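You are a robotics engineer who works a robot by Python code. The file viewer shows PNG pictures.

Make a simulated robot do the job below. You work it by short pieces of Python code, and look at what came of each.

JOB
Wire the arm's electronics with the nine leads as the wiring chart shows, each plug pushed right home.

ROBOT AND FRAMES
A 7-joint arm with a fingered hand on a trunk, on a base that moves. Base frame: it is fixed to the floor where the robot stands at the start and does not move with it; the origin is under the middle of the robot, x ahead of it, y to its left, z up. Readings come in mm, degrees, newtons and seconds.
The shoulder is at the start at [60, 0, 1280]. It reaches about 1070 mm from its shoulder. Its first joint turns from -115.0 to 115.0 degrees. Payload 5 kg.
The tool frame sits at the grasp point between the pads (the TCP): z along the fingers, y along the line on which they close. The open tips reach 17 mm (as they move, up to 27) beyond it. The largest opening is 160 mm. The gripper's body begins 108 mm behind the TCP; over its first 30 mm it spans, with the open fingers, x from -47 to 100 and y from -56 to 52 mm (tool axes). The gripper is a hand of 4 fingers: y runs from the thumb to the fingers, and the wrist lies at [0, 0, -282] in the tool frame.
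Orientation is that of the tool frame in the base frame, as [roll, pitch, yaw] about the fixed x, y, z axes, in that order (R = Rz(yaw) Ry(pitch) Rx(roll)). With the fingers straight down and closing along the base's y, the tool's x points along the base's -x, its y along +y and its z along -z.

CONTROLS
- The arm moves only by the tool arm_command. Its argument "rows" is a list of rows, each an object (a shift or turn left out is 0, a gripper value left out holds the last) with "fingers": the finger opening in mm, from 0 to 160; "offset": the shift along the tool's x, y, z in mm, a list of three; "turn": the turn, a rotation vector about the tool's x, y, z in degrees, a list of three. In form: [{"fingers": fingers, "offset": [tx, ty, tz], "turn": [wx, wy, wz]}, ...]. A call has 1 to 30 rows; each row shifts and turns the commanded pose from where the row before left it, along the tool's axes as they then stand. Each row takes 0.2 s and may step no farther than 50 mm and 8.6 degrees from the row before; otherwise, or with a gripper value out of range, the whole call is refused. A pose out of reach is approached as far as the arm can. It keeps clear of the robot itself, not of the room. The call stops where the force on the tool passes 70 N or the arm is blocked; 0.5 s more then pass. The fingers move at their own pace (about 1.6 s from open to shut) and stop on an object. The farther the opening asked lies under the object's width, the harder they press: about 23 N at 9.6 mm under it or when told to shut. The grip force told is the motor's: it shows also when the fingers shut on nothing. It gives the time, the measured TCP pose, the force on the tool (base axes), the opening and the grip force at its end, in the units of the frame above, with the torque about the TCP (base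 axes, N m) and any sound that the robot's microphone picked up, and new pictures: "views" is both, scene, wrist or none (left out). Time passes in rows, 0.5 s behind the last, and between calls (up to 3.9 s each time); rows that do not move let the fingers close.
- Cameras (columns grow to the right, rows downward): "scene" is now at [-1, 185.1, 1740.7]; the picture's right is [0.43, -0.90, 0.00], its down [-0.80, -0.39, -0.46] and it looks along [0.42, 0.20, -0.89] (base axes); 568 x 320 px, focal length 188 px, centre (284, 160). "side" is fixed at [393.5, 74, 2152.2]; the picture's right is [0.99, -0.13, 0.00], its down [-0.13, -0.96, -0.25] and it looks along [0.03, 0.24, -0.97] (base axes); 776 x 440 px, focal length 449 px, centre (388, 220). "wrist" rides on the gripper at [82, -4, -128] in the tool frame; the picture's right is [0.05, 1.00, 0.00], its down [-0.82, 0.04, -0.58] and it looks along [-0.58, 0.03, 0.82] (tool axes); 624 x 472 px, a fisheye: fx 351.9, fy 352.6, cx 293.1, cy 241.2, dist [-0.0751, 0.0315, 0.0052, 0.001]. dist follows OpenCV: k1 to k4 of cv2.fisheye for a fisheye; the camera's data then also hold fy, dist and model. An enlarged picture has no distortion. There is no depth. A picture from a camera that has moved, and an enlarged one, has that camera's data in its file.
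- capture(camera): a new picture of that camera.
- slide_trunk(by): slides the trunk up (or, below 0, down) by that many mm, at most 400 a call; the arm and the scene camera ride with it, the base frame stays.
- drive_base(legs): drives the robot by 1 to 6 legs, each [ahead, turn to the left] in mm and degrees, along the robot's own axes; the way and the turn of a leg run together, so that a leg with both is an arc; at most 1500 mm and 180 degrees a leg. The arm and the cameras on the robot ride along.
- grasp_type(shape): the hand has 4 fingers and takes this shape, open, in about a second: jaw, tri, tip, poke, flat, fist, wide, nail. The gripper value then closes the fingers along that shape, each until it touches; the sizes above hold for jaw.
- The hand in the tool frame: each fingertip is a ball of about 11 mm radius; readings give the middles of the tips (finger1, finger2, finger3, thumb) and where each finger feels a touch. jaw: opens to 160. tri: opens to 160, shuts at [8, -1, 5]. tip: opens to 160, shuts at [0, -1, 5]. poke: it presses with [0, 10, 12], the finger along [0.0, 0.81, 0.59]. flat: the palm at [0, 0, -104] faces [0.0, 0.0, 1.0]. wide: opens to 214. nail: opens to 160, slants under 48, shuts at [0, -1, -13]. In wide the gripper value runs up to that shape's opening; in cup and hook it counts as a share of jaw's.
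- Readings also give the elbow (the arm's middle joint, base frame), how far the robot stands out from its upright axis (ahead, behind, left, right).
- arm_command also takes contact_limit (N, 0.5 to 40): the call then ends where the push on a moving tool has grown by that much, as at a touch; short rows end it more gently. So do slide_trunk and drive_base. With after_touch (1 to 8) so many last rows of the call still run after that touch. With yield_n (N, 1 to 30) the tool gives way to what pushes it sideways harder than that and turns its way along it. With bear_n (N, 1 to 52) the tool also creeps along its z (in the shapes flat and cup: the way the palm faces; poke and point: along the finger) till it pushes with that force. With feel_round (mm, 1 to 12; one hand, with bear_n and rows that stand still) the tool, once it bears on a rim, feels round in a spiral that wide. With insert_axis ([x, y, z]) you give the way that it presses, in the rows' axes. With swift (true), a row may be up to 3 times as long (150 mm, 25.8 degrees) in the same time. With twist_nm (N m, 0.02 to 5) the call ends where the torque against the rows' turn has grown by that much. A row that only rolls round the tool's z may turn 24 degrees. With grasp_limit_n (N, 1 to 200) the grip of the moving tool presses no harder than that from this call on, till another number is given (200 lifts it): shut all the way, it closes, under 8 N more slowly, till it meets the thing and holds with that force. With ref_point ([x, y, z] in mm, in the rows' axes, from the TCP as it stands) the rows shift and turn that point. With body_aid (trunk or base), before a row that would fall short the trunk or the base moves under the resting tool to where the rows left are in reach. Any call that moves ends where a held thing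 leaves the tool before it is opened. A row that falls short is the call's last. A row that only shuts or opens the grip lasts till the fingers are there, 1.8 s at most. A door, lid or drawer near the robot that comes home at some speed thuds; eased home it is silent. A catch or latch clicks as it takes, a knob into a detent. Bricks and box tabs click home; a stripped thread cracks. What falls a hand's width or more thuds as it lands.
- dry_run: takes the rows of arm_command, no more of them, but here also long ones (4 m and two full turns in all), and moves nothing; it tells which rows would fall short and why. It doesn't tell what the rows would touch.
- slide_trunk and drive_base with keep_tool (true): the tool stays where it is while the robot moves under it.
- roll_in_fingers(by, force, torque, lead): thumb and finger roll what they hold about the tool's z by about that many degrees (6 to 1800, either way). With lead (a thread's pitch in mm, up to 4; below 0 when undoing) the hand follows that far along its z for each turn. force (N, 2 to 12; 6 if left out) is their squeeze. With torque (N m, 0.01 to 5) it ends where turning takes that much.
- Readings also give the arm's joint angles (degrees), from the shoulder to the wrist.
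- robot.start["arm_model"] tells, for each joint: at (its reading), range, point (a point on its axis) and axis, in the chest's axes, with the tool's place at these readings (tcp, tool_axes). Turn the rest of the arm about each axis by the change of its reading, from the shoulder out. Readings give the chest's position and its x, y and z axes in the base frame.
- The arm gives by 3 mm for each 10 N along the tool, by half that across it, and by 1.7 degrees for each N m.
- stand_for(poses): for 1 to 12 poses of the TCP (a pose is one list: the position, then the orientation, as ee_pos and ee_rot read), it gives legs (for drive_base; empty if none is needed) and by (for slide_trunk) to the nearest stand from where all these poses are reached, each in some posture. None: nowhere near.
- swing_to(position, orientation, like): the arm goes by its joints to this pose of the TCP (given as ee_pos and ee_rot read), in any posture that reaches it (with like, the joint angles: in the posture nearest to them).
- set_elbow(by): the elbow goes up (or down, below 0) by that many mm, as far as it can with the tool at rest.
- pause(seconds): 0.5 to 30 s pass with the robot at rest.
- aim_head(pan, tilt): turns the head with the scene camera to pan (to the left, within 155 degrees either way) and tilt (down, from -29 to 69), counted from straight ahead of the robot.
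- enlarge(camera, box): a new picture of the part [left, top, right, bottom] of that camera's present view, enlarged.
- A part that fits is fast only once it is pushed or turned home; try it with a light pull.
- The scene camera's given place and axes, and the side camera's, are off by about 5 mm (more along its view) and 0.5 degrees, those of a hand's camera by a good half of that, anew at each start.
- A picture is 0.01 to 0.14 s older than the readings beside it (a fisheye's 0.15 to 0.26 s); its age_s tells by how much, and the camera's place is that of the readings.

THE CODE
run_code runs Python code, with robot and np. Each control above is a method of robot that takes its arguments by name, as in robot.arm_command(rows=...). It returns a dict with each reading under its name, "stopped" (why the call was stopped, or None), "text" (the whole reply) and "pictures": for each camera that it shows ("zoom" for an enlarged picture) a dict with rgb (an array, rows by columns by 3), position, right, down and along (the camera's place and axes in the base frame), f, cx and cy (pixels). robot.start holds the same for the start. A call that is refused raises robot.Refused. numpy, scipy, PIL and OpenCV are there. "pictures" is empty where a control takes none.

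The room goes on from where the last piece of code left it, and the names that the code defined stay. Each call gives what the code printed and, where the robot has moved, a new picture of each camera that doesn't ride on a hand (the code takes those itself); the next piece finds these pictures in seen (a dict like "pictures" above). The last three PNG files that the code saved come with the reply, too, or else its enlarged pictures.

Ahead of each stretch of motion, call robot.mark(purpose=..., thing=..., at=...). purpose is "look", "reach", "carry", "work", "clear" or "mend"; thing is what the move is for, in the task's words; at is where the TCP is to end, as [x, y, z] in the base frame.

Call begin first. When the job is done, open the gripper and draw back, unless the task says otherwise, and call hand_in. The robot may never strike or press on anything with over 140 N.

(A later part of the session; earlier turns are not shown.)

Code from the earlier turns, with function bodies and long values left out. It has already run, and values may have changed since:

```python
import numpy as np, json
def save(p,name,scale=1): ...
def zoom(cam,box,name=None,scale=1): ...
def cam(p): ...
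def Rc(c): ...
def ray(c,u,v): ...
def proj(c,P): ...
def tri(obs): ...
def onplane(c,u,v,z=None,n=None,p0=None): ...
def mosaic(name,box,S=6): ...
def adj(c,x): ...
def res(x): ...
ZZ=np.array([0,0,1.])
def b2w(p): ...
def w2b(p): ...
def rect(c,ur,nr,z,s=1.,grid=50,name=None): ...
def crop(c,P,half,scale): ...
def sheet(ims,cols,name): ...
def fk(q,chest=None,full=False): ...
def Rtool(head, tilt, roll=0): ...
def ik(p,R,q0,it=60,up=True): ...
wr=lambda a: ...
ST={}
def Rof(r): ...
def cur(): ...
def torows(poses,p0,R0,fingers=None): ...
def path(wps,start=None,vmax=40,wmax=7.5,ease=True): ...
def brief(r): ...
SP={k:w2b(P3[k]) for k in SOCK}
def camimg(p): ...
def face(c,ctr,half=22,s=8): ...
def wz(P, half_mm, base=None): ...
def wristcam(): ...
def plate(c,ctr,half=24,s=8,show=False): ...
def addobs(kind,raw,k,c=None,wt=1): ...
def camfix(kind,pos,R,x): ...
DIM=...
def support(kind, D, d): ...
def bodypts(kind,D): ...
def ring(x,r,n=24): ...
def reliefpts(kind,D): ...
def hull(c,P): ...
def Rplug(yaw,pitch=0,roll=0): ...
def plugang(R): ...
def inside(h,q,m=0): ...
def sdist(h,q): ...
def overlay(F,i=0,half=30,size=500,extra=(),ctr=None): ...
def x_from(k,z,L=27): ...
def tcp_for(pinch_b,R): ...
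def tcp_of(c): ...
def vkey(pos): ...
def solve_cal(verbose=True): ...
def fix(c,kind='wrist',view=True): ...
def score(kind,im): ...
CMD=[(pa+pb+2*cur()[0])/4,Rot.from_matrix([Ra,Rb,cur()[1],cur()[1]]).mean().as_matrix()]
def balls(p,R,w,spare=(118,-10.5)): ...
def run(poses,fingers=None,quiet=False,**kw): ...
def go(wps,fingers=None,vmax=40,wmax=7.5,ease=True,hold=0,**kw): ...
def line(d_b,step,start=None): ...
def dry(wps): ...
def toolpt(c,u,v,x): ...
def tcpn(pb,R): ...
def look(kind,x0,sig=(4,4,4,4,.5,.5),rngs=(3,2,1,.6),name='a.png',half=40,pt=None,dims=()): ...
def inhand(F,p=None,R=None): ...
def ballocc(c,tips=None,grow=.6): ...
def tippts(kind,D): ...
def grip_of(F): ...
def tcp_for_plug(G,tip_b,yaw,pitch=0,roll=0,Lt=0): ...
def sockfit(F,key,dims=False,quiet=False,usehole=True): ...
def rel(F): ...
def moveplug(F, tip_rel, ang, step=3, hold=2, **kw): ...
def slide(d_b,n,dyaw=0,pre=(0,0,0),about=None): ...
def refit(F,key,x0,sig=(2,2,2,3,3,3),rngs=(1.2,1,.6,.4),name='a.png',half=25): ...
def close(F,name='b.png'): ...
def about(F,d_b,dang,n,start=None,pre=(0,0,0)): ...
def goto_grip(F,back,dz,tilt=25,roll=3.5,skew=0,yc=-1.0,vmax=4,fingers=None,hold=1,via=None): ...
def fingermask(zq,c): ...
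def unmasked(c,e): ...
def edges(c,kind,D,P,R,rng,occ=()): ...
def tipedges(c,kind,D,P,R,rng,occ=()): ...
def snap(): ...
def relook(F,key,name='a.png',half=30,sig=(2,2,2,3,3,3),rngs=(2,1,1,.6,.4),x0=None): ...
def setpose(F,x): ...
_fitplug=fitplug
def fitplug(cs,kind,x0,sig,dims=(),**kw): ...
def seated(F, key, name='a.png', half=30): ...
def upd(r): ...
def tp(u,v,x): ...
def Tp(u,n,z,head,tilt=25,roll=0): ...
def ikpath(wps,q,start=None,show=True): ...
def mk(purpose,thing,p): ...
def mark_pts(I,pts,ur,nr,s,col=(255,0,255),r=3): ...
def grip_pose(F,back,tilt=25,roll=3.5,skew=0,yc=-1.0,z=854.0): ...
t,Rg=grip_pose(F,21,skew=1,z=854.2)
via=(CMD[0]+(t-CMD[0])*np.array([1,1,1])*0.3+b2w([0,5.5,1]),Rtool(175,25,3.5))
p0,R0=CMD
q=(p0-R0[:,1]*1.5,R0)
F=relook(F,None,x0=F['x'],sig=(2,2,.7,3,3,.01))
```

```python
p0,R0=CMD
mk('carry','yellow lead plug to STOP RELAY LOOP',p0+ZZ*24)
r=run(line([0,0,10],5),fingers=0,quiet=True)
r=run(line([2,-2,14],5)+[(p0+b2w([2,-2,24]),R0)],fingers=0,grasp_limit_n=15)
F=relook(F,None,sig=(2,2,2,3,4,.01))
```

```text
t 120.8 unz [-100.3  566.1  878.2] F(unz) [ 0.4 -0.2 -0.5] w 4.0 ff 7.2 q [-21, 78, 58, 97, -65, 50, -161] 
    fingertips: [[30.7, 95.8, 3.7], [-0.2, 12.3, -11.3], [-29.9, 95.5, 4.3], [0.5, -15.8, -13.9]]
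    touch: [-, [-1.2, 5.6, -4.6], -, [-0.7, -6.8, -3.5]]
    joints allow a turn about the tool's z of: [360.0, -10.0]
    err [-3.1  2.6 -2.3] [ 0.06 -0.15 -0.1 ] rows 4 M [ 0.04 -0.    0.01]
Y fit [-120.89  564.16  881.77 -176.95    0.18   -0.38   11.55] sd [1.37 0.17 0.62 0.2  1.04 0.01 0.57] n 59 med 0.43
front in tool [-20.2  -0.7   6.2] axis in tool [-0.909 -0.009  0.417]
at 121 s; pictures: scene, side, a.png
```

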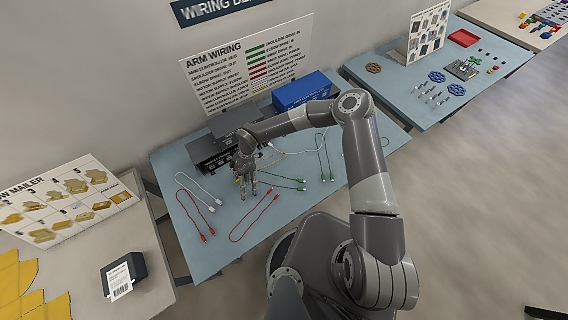

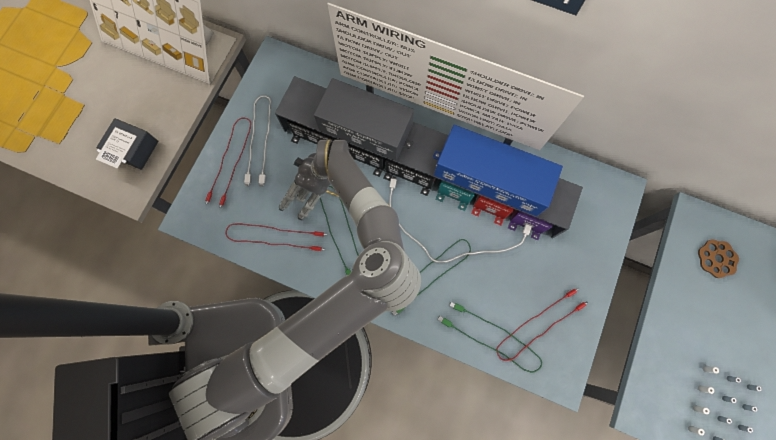

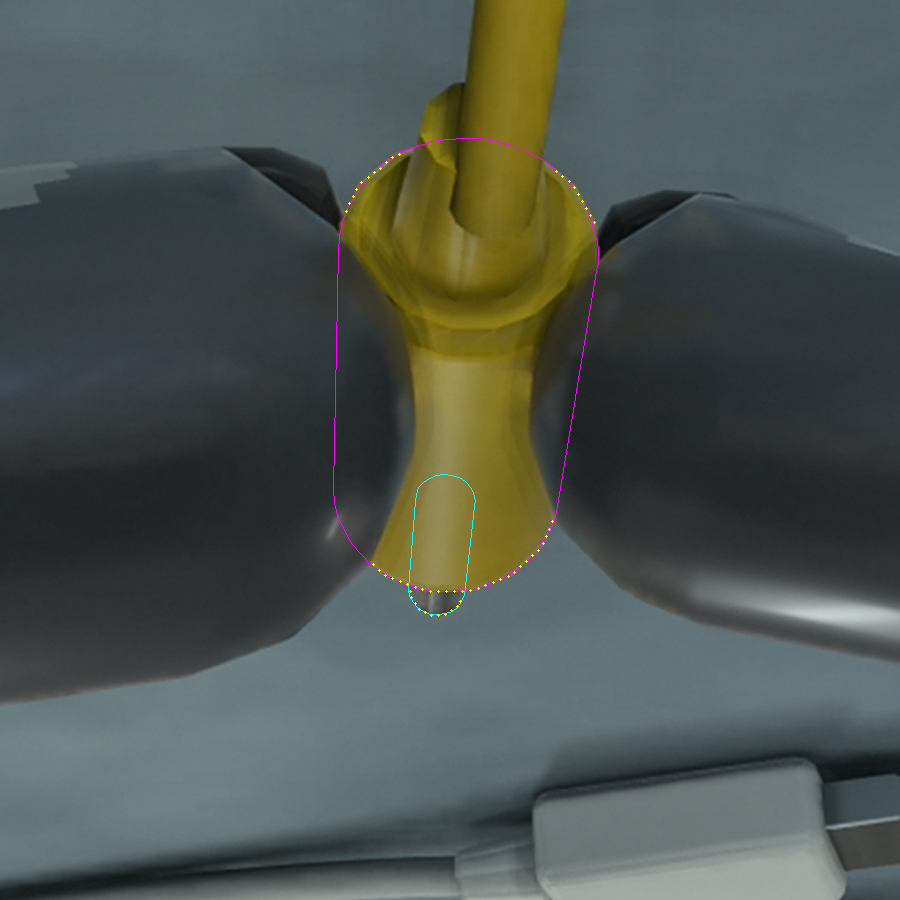

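```python
def pre_pose(F,key,yaw,rel=(0,-8,2.5),pitch=0,roll=None,k=0.7):
    G=grip_of(F); roll=F['x'][5] if roll is None else roll
    t,R=tcp_for_plug(G,np.array(SP[key])+rel,yaw,pitch,roll,F['D']['Lt'])
    return t+k*(CMD[0]-(F['tcp'][0]+cur()[0])/2),R
t,Rt=pre_pose(F,'LOOP',95,(0,-9,3))
w=[Tp(-40,552,945,165,25,3.5),Tp(170,540,1000,122,25,3.5),Tp(380,585,935,98,25,3.5),(t+b2w([0,-14,7]),Rt),(t,Rt)]
print(w2b(t)); dry(w)
mk('carry','yellow lead plug to STOP RELAY LOOP',t)
r=go(w,fingers=0,vmax=36,wmax=6,hold=2)
F=relook(F,'LOOP',sig=(2,2,2,3,4,.01)); save(ST['cam'],'b.png',1.6)
```

```text
[443.85485691 653.48415167 888.21328483]
every row is in reach

t 125.8 unz [444.  654.3 888.7] F(unz) [-0.3 -0.1 -0.1] w 3.2 ff 6.3 q [8, 76, 48, 74, -55, 39, -123] 
    mean force: [0.27, 0.2, -0.43]
    fingertips: [[29.7, 93.9, 5.4], [-0.2, 12.3, -11.3], [-29.9, 94.5, 4.7], [0.8, -15.2, -12.9]]
    touch: [-, [-0.7, 5.2, -3.2], -, [-0.9, -7.3, -3.0]]
    joints allow a turn about the tool's z of: [360.0, -50.0]
    err [0.1 0.8 0.5] [ 0.11 -0.28 -0.13] rows 23 M [ 0.01 -0.   -0.02]
Y fit [443.21 675.63 891.78  94.79   1.28  -0.79  11.81] sd [0.23 1.54 0.69 0.24 1.18 0.01 0.62] n 51 med 0.36
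front in tool [-20.4  -0.9   5.9] axis in tool [-0.918 -0.012  0.396]
socket LOOP [441.08 697.04 887.47   4.4    4.4 ] d [ 1.51 -0.64  0.87] n 41 med 0.28
tip-socket [ 1.05 -8.46  4.6 ] axis at mouth [0.34 4.79] body gap 21.41 ang [94.8  1.3 -0.8]
finger3 gap to face 11.4
at 126 s; pictures: scene, side, a.png, b.png
```

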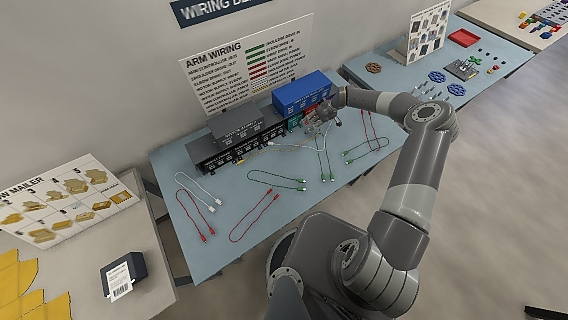

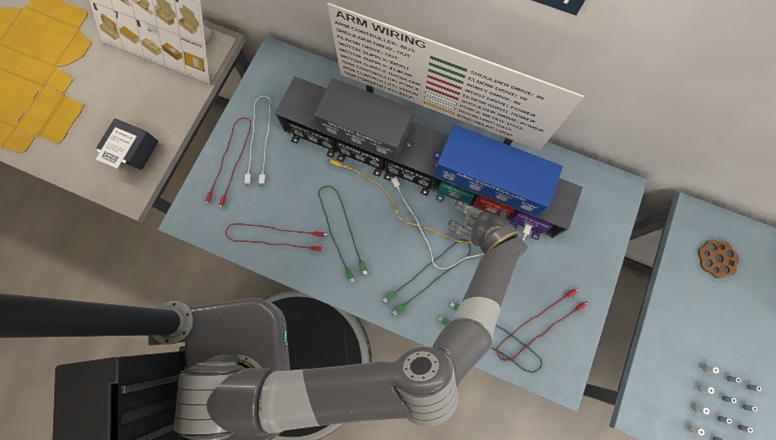

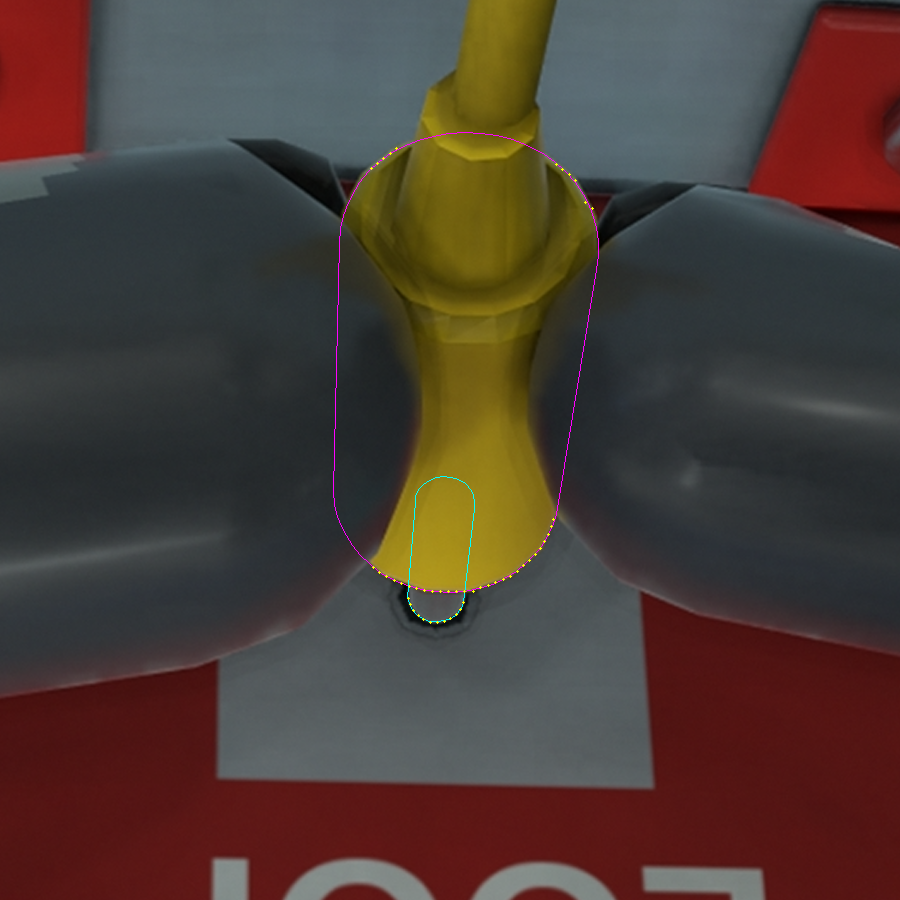

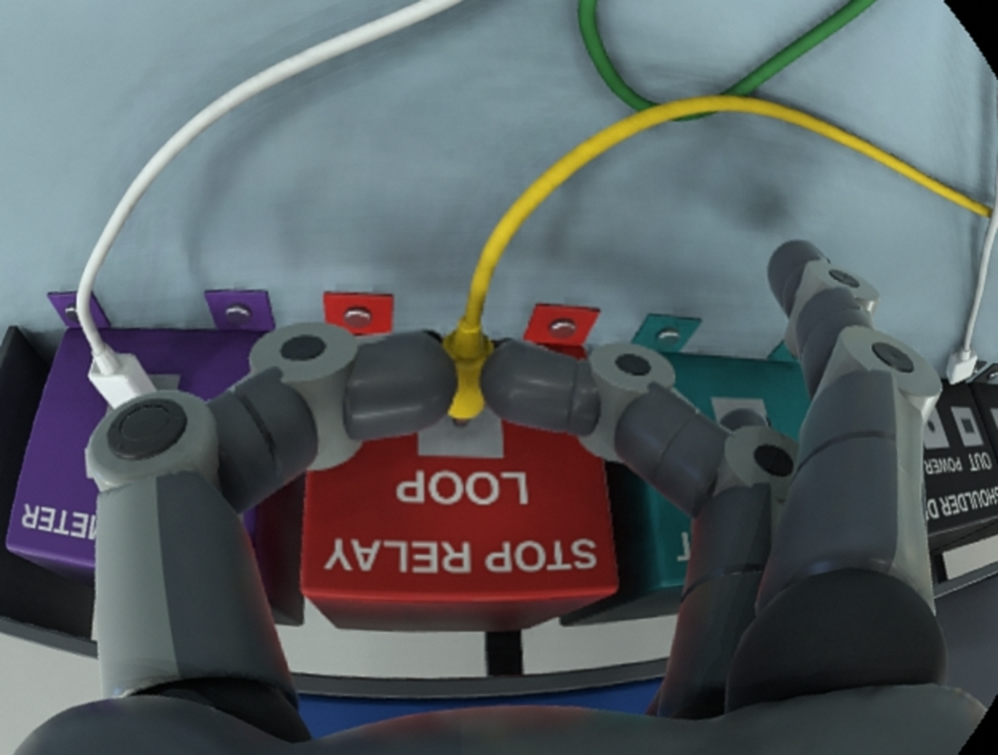

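```python
def rayrel(F,dn):
    d=F['S']-w2b(F['cs'][0]['position']); return d/d[1]*dn
def aim(F):
    # where the tip's middle falls on the plate along the line of sight, from the hole's middle
    tip=w2b(F['P']+F['R'][:,0]*(F['D']['Lt']-.5))-F['S']; e=tip-rayrel(F,tip[1]); print('sight error u,z',e[[0,2]].round(2),'tip n %.1f'%(tip[1]+.5)); return e
aim(F)
mk('carry','yellow lead plug into STOP RELAY LOOP',CMD[0]+b2w([0,6,-3]))
r=moveplug(F,rayrel(F,-2.5)+[0,.5,0],[97,0.8,F['x'][5]],step=3,hold=2,fingers=0,contact_limit=3)
F=relook(F,'LOOP',sig=(2,1.5,1,3,3,.01)); aim(F); zz=close(F)
```

```text
sight error u,z [-0.16  0.1 ] tip n -8.5
t 127.0 unz [443.5 659.6 885.4] F(unz) [-0.6 -0.6 -0.6] w 3.2 ff 6.6 q [7, 78, 49, 71, -55, 42, -128] 
    mean force: [-0.46, 0.32, -0.27]
    fingertips: [[29.7, 93.9, 5.4], [-0.2, 12.3, -11.3], [-30.0, 94.3, 5.0], [0.8, -15.2, -12.9]]
    touch: [-, [-0.6, 4.4, -2.6], -, [-1.8, -7.1, -3.0]]
    joints allow a turn about the tool's z of: [360.0, -50.0]
    err [-1.  -0.4  0.2] [ 0.06  0.09 -0.17] rows 5 M [-0.01  0.02  0.01]
Y fit [441.14 682.53 889.01  97.09   0.94  -0.32  11.81] sd [0.22 1.13 0.53 0.26 0.92 0.01 0.52] n 40 med 0.46
front in tool [-20.3  -0.9   5.8] axis in tool [-0.919 -0.008  0.394]
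socket LOOP [439.73 697.49 887.9    4.4    4.4 ] d [ 0.15 -0.19  1.3 ] n 47 med 0.21
tip-socket [-0.19 -2.06  1.32] axis at mouth [-0.45  1.36] body gap 14.96 ang [97.1  0.9 -0.3]
finger3 gap to face 8.1
sight error u,z [-0.59  0.  ] tip n -2.1
at 127 s; pictures: scene, side, a.png, b.png
```

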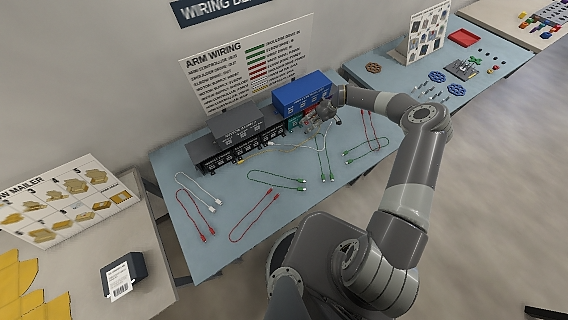

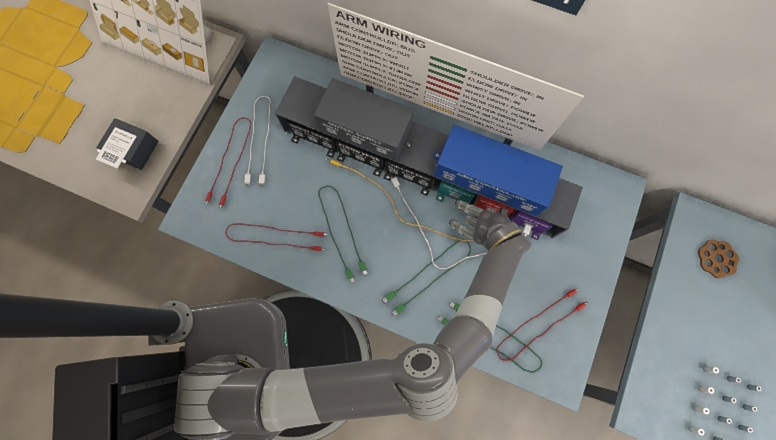

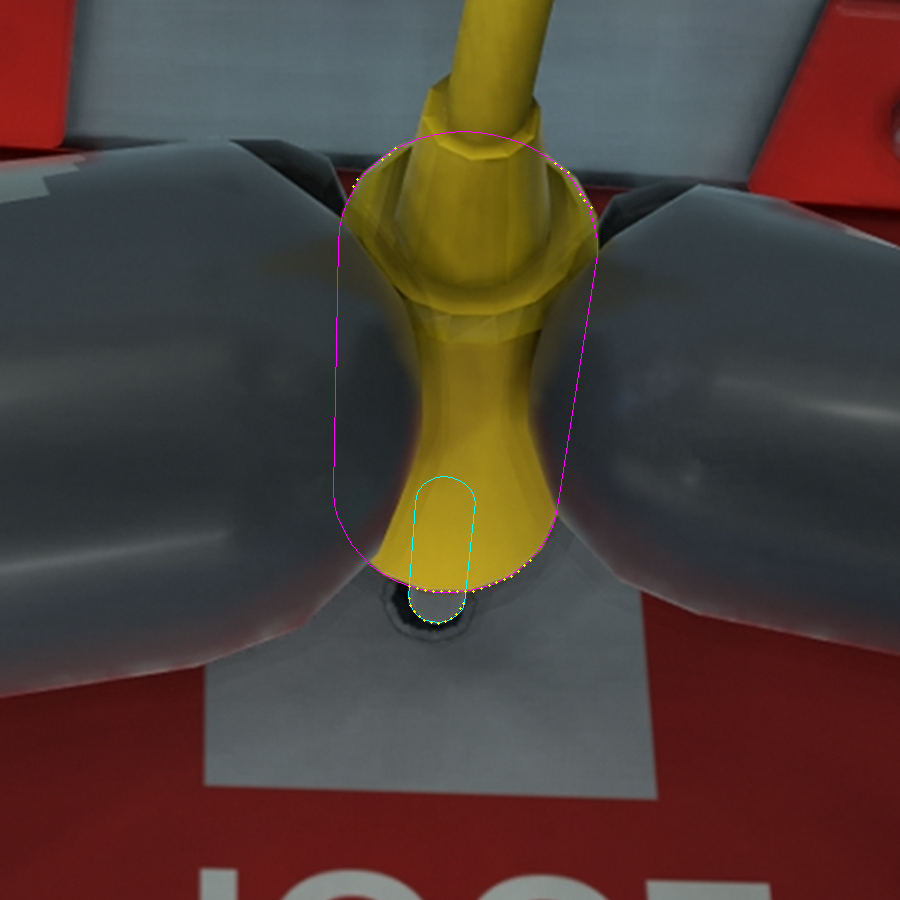

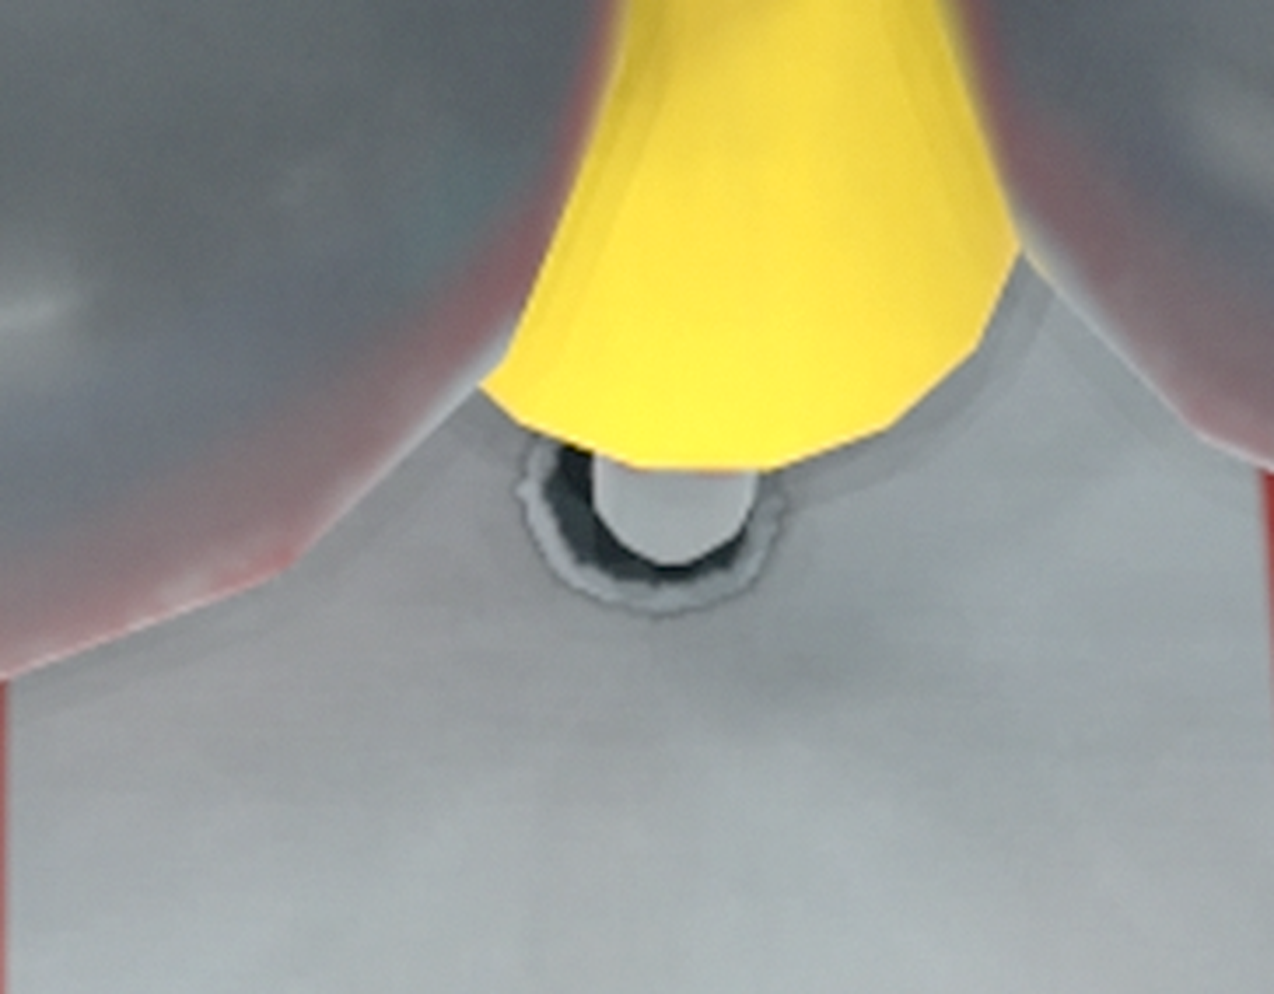

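```python
mk('work','yellow lead plug into STOP RELAY LOOP',CMD[0]+b2w([0,7,-1.4]))
ps=line([0.45,2.1,-1.3],1.3); ps+=line([-0.2,5,-0.2],1.25,start=ps[-1]); ps+=[ps[-1]]
r=run(ps,fingers=0,contact_limit=3)
F=relook(F,'LOOP',sig=(2,1.5,1,3,3,.01)); aim(F); zz=close(F)
```

```text
t 129.1 unz [443.7 667.7 884.2] F(unz) [ 0.2 -2.5 -0.3] w 3.2 ff 14.9 q [6, 78, 49, 69, -55, 43, -128] 
    fingertips: [[29.7, 93.9, 5.4], [-0.2, 12.3, -11.3], [-30.0, 94.3, 5.0], [0.8, -15.2, -12.9]]
    touch: [-, [-0.8, 5.4, -2.2], -, [-1.0, -6.6, -2.8]]
    joints allow a turn about the tool's z of: [360.0, -50.0]
    err [-1.1  0.6  0.5] [ 0.06  0.09 -0.27] rows 8 M [-0.01  0.   -0.01]
Y fit [443.17 687.55 886.89  97.77  -2.    -0.38  10.38] sd [0.22 0.85 0.44 0.29 0.55 0.01 0.68] n 39 med 0.57
front in tool [-19.4  -0.6   6.1] axis in tool [-0.898  0.002  0.439]
socket LOOP [441.74 696.82 887.17   4.4    4.4 ] d [ 2.17 -0.86  0.57] n 36 med 0.33
tip-socket [-0.33  3.6  -0.74] axis at mouth [ 0.16 -0.61] body gap 9.27 ang [97.8 -2.  -0.4]
finger3 gap to face 1.5
sight error u,z [0.32 0.94] tip n 3.6
at 129 s; pictures: scene, side, a.png, b.png
```

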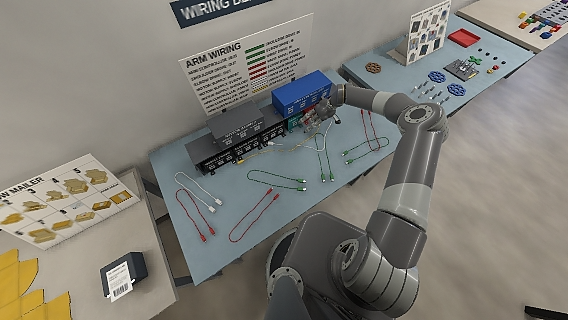

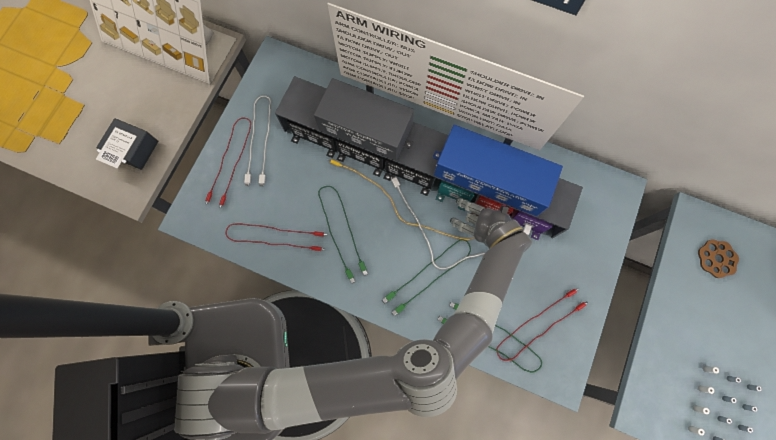

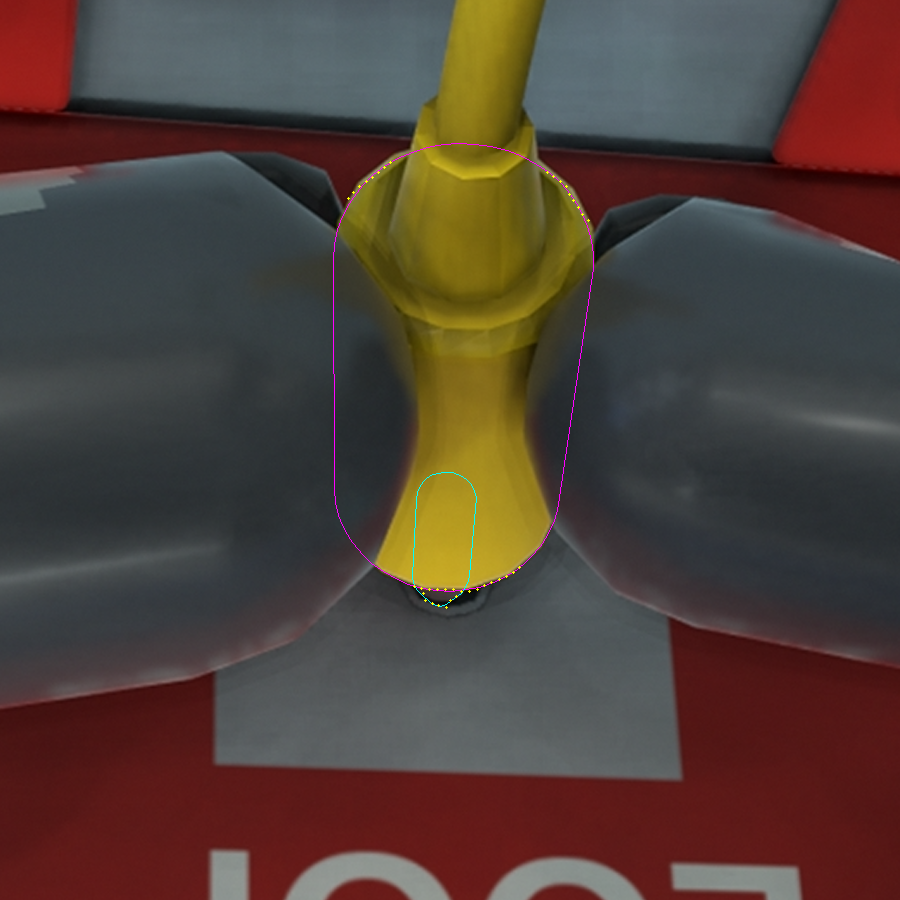

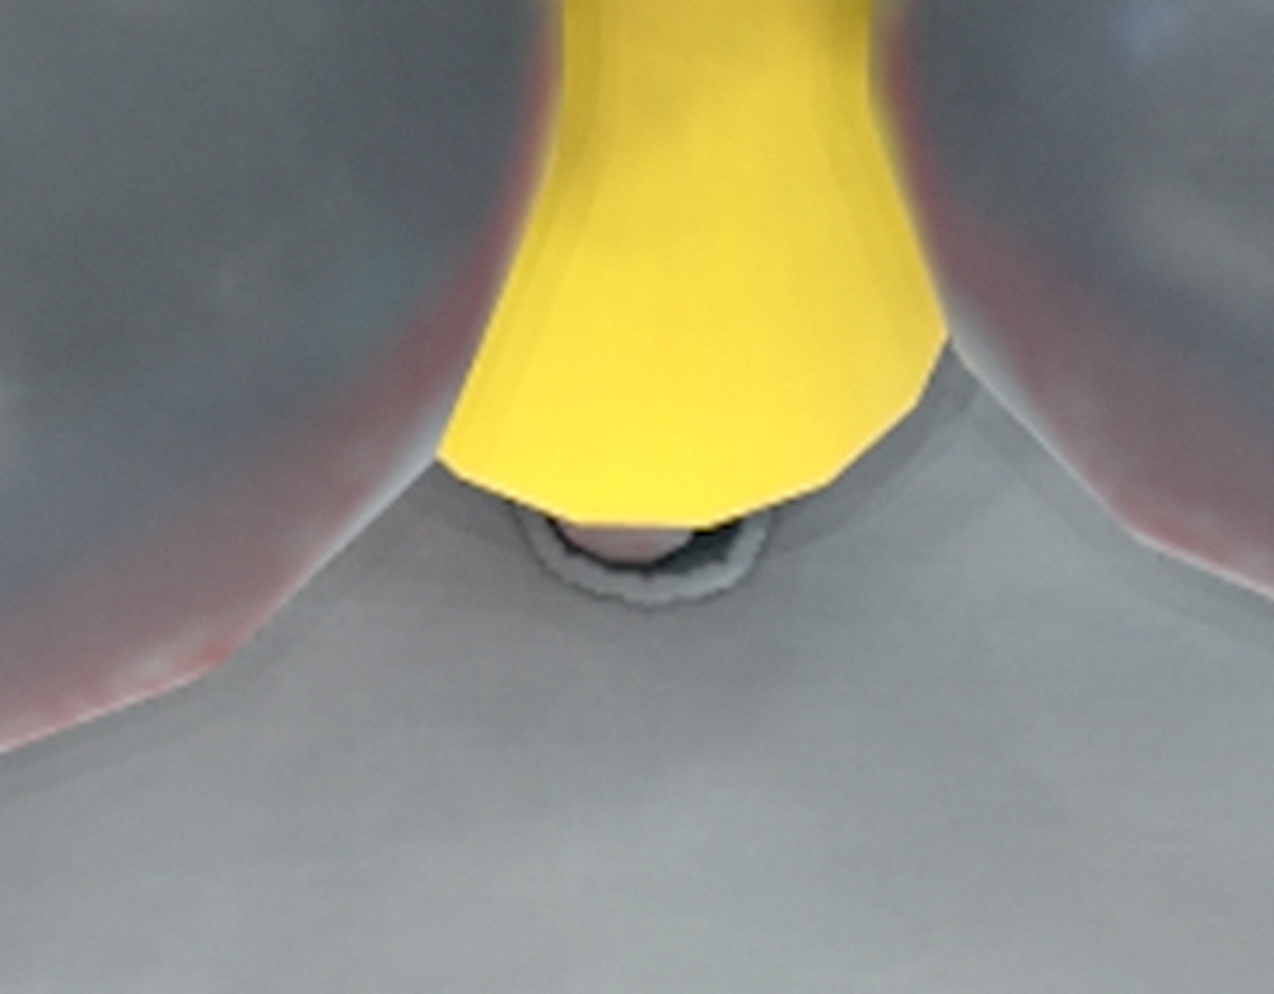

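```python
mk('work','yellow lead plug into STOP RELAY LOOP',CMD[0]+b2w([0,3,-.5]))
ps=about(F,[-0.4,4,-0.6],[1.2,0,0],4); ps+=[ps[-1]]
r=run(ps,fingers=0,contact_limit=5)
H=seated(F,'LOOP'); zz=close(H)
```

```text
t 130.6 unz [444.4 667.3 883.2] F(unz) [-1.1 -1.6 -0.2] w 3.2 ff 14.9 q [6, 79, 49, 68, -55, 44, -130] STOP:stopped in row 5: the force on the tool changed by as much as was asked; the commanded pose now lies on the row's line, as far along as the tool got
    fingertips: [[29.7, 93.9, 5.4], [-0.2, 12.3, -11.3], [-30.0, 94.3, 5.0], [0.8, -15.2, -12.9]]
    touch: [-, [-1.9, 5.3, -1.7], -, [-1.3, -7.2, -2.5]]
    joints allow a turn about the tool's z of: [360.0, -40.0]
    stopped in row 5: the force on the tool changed by as much as was asked; the commanded pose now lies on the row's line, as far along as the tool got
    err [-0.6 -3.9  0.1] [-0.14  0.07 -0.27] rows 5 M [-0.01 -0.01 -0.03]
Traceback (most recent call last):
  File "code31", line 43, in fitplug
    s=least_squares(lambda d:g(x+d-10),np.full(len(x),10.),diff_step=1e-4); x=x+s.x-10
  File "code31", line 43, in <lambda>
    s=least_squares(lambda d:g(x+d-10),np.full(len(x),10.),diff_step=1e-4); x=x+s.x-10
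                             ~^^^^^^^^
  File "code31", line 42, in g
    a,b=f(x); return np.r_[np.sign(a)*sc*np.sqrt(np.log1p((a/sc)**2)),b]
        ~^^^
  File "code31", line 39, in f
    return np.concatenate(r),pr
           ~~~~~~~~~~~~~~^^^
ValueError: need at least one array to concatenate
at 131 s; pictures: scene, side, 379_zoom.png
```

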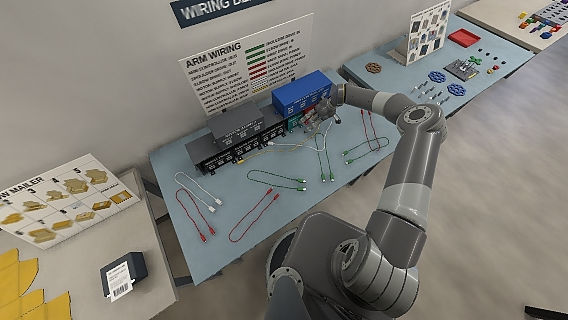

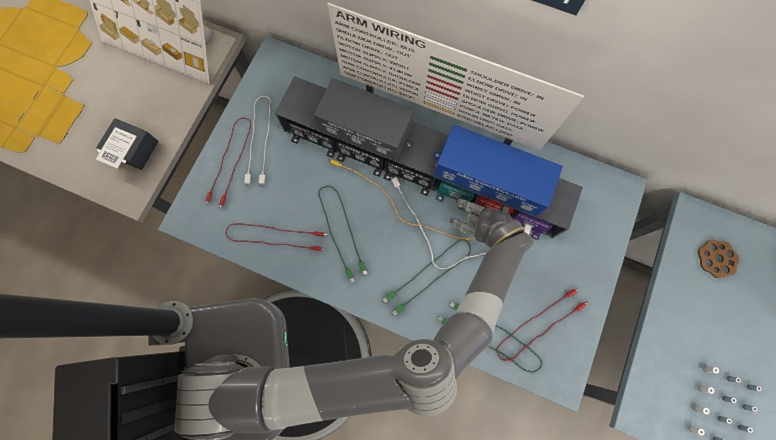

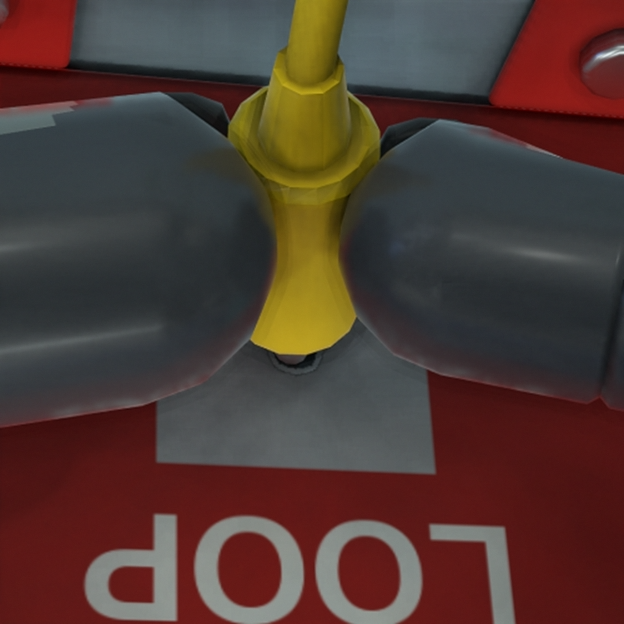

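```python
def seated(F,key,name='a.png',half=30,gaps=None,yaw=None,quiet=False):
    c=snap(); p,R=tcp_of(c); kind=F['kind']; x0=inhand(F,p,R) if F.get('held',True) else F['x'].copy(); Lt=DIM[kind]['Lt']
    if yaw is not None: x0[3]=yaw
    z=wz(b2w(SP[key]+[0,-14,0]),half,c); zq=fix(z,view=False); zq['mask']=fingermask(zq,c)
    G=dict(F); G.update(cs=[zq],c=c,tcp=(p,R),z=z); x0[1]=np.clip(x0[1],SP[key][1]-Lt+2,SP[key][1]); x0[0]=SP[key][0]+1; x0[2]=SP[key][2]+.5; setpose(G,x0); S=sockfit(G,key,usehole=False,quiet=True)
    def ex(P,R_,D):
        a=w2b(R_[:,0]); d=w2b(P)-S; return (d-a*d[1]/a[1])[[0,2]]/.2
    best=None
    for g in (gaps if gaps is not None else np.arange(0.3,Lt-1,2.4)):
      for pit in ((0,7) if g>2 else (0,)):
        x0[4]=pit; x0[:3]=S+[g*np.tan(np.radians(x0[3]-90)),-g,-g*np.tan(np.radians(pit))]
        try: H=_fitplug([zq],kind,x0,(2,3,2,4,4,2 if kind in'GW' else .01),rngs=(1.5,.8,.5),extra=ex,tip=False,quiet=True)
        except ValueError: continue
        e,k=H['E'][0]; sc=(np.abs(sdist(hull(zq,bodypts(kind,H['D'])@H['R'].T+H['P']),e))<1.2).sum()
        if best is None or sc>best[0]: best=(sc,H)
    H=best[1]; H.update(c=c,tcp=(p,R),z=z,S=S,held=False); print('inliers',best[0],'front in tool',(R.T@(H['P']-p)).round(1),'rear in tool',(R.T@(H['P']-H['R'][:,0]*H['D']['L']-p)).round(1)); rel(H)
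    if name: overlay(H,0,half*.85,900,ctr=H['P']-H['R'][:,0]*8).save(name)
    return H
p0,R0=CMD; h=np.array([np.cos(np.radians(98)),np.sin(np.radians(98)),0])
mk('work','yellow lead plug in STOP RELAY LOOP, new hold behind it',p0+b2w(-15*h))
ps=[(p0,R0),(p0,R0)]+path([(p0+b2w(-15*h+[0,0,-1.5]),Rtool(96,25,3.5))],tuple(CMD),5,3,False); ps+=[ps[-1]]*2
r=run(ps,fingers=15)
F['x'][:]=[443.5,688,887,98.5,0,0]; F['held']=False
H=seated(F,'LOOP'); zz=close(H)
```

```text
t 133.0 unz [447.  652.7 881.7] F(unz) [ 0.1 -0.3 -0.5] w 14.4 ff 0.0 q [8, 77, 48, 73, -55, 39, -125] 
    mean force: [0.04, -0.16, -0.36]
    fingertips: [[29.7, 124.2, -14.5], [-0.4, 18.6, -11.0], [-30.1, 117.4, -9.0], [0.3, -20.6, -12.9]]
    joints allow a turn about the tool's z of: [360.0, -50.0]
    err [0.6 0.3 0. ] [-0.16  0.11 -0.09] rows 8 M [-0.02 -0.    0.05]
inliers 111 front in tool [-30.9   2.6  10.5] rear in tool [-4.4  3.8  1.5]
tip-socket [0.01 2.08 0.02] axis at mouth [ 0.13 -0.19] body gap 10.84 ang [93.1  5.8  0. ]
finger3 gap to face 20.4
at 133 s; pictures: scene, side, a.png, b.png
```

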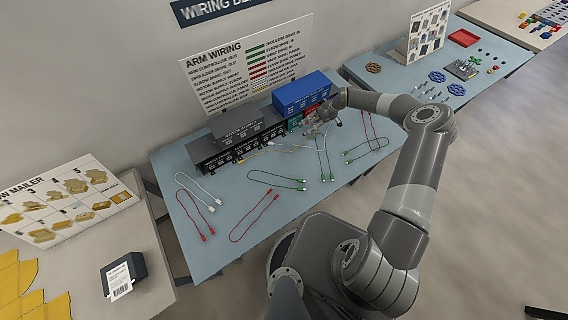

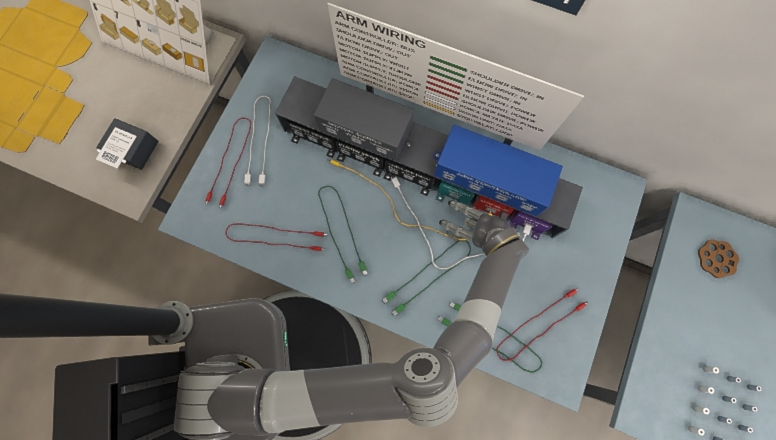

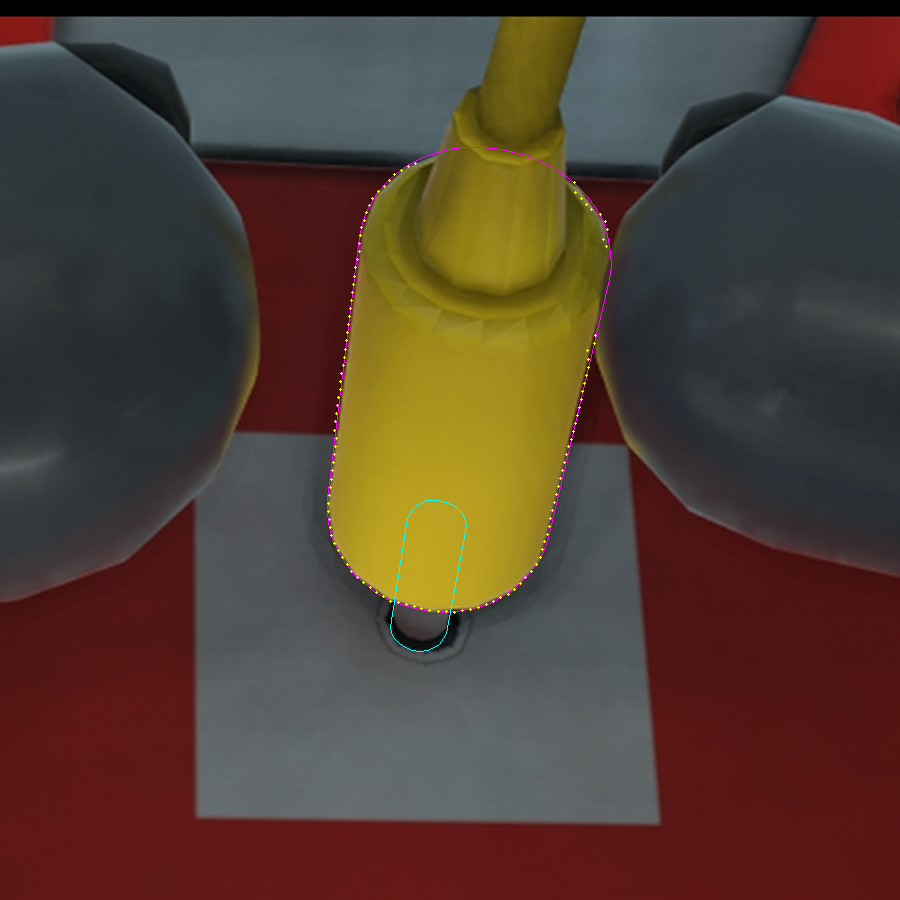

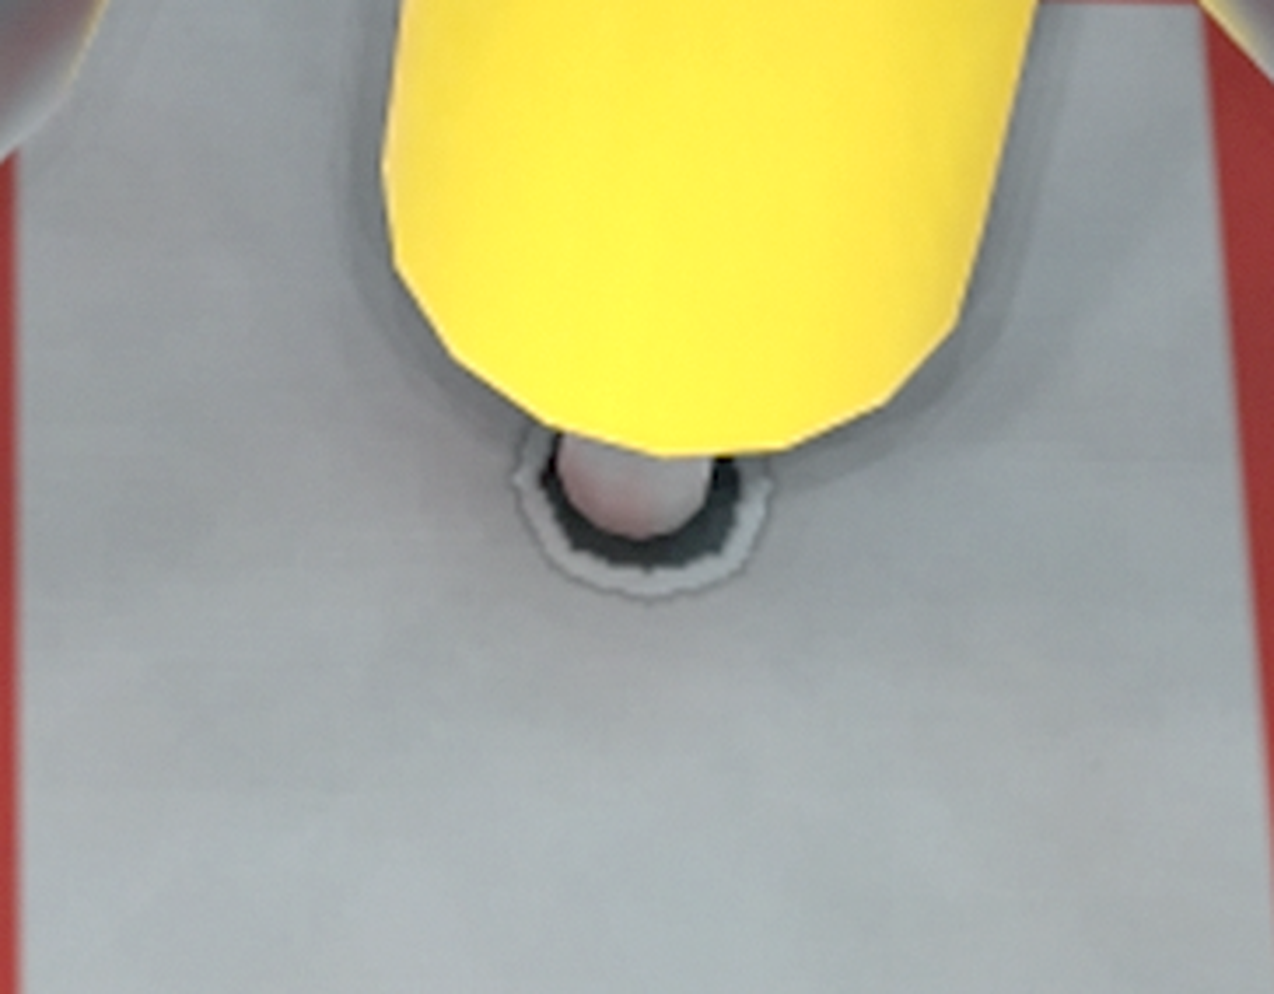

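```python
REAR=np.array([-8.2,0.5,-1.7])
def s2_grip(H,yaw=95,tilt=25,roll=3.5,rear=REAR,lim=8):
    p,R=H['tcp']; Rg=Rtool(yaw,tilt,roll); rp=H['P']-H['R'][:,0]*H['D']['L']
    dR=Rg@CMD[1].T; t=CMD[0]+(rp-dR@R@rear-p)
    ps=path([(t,Rg)],tuple(CMD),3.5,2,False)
    r=run(ps,fingers=13,quiet=True,contact_limit=5); r=run([ps[-1]],fingers=0,grasp_limit_n=lim,quiet=True)
    a=w2b(rp)-H['S']; d=np.array([-a[0]+0.01*(-a[1]),1.0,-a[2]]); print('shift',w2b(t-p-(CMD[0]-p)).round(1),'straighten',d.round(1))
    return run(line(d,2.5)+[(CMD[0]+b2w(d),CMD[1])],fingers=0,contact_limit=6)
mk('work','yellow lead plug in STOP RELAY LOOP',H['P']-H['R'][:,0]*34-ZZ*3)
r=s2_grip(H)
H2=seated(H,'LOOP',yaw=91); zz=close(H2)
```

```text
shift [0. 0. 0.] straighten [-1.8  1.   4.1]
t 136.5 unz [442.6 652.3 881.6] F(unz) [ 0.3  0.2 -0.3] w 0.4 ff 7.8 q [8, 76, 48, 74, -55, 38, -122] 
    fingertips: [[30.0, 103.1, 0.4], [0.2, 7.9, -12.7], [-30.0, 104.8, -0.3], [-0.4, -10.8, -14.0]]
    joints allow a turn about the tool's z of: [360.0, -50.0]
    err [1.4 1.3 0.1] [-0.06  0.12 -0.19] rows 3 M [-0.04  0.01 -0.01]
inliers 24 front in tool [-31.4  -1.8  10.8] rear in tool [-4.4 -0.9  3.3]
tip-socket [-0.04  1.52  0.23] axis at mouth [ 0.04 -0.01] body gap 11.30 ang [92.7  9.1  0. ]
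finger3 gap to face 15.4
at 136 s; pictures: scene, side, a.png, b.png
```

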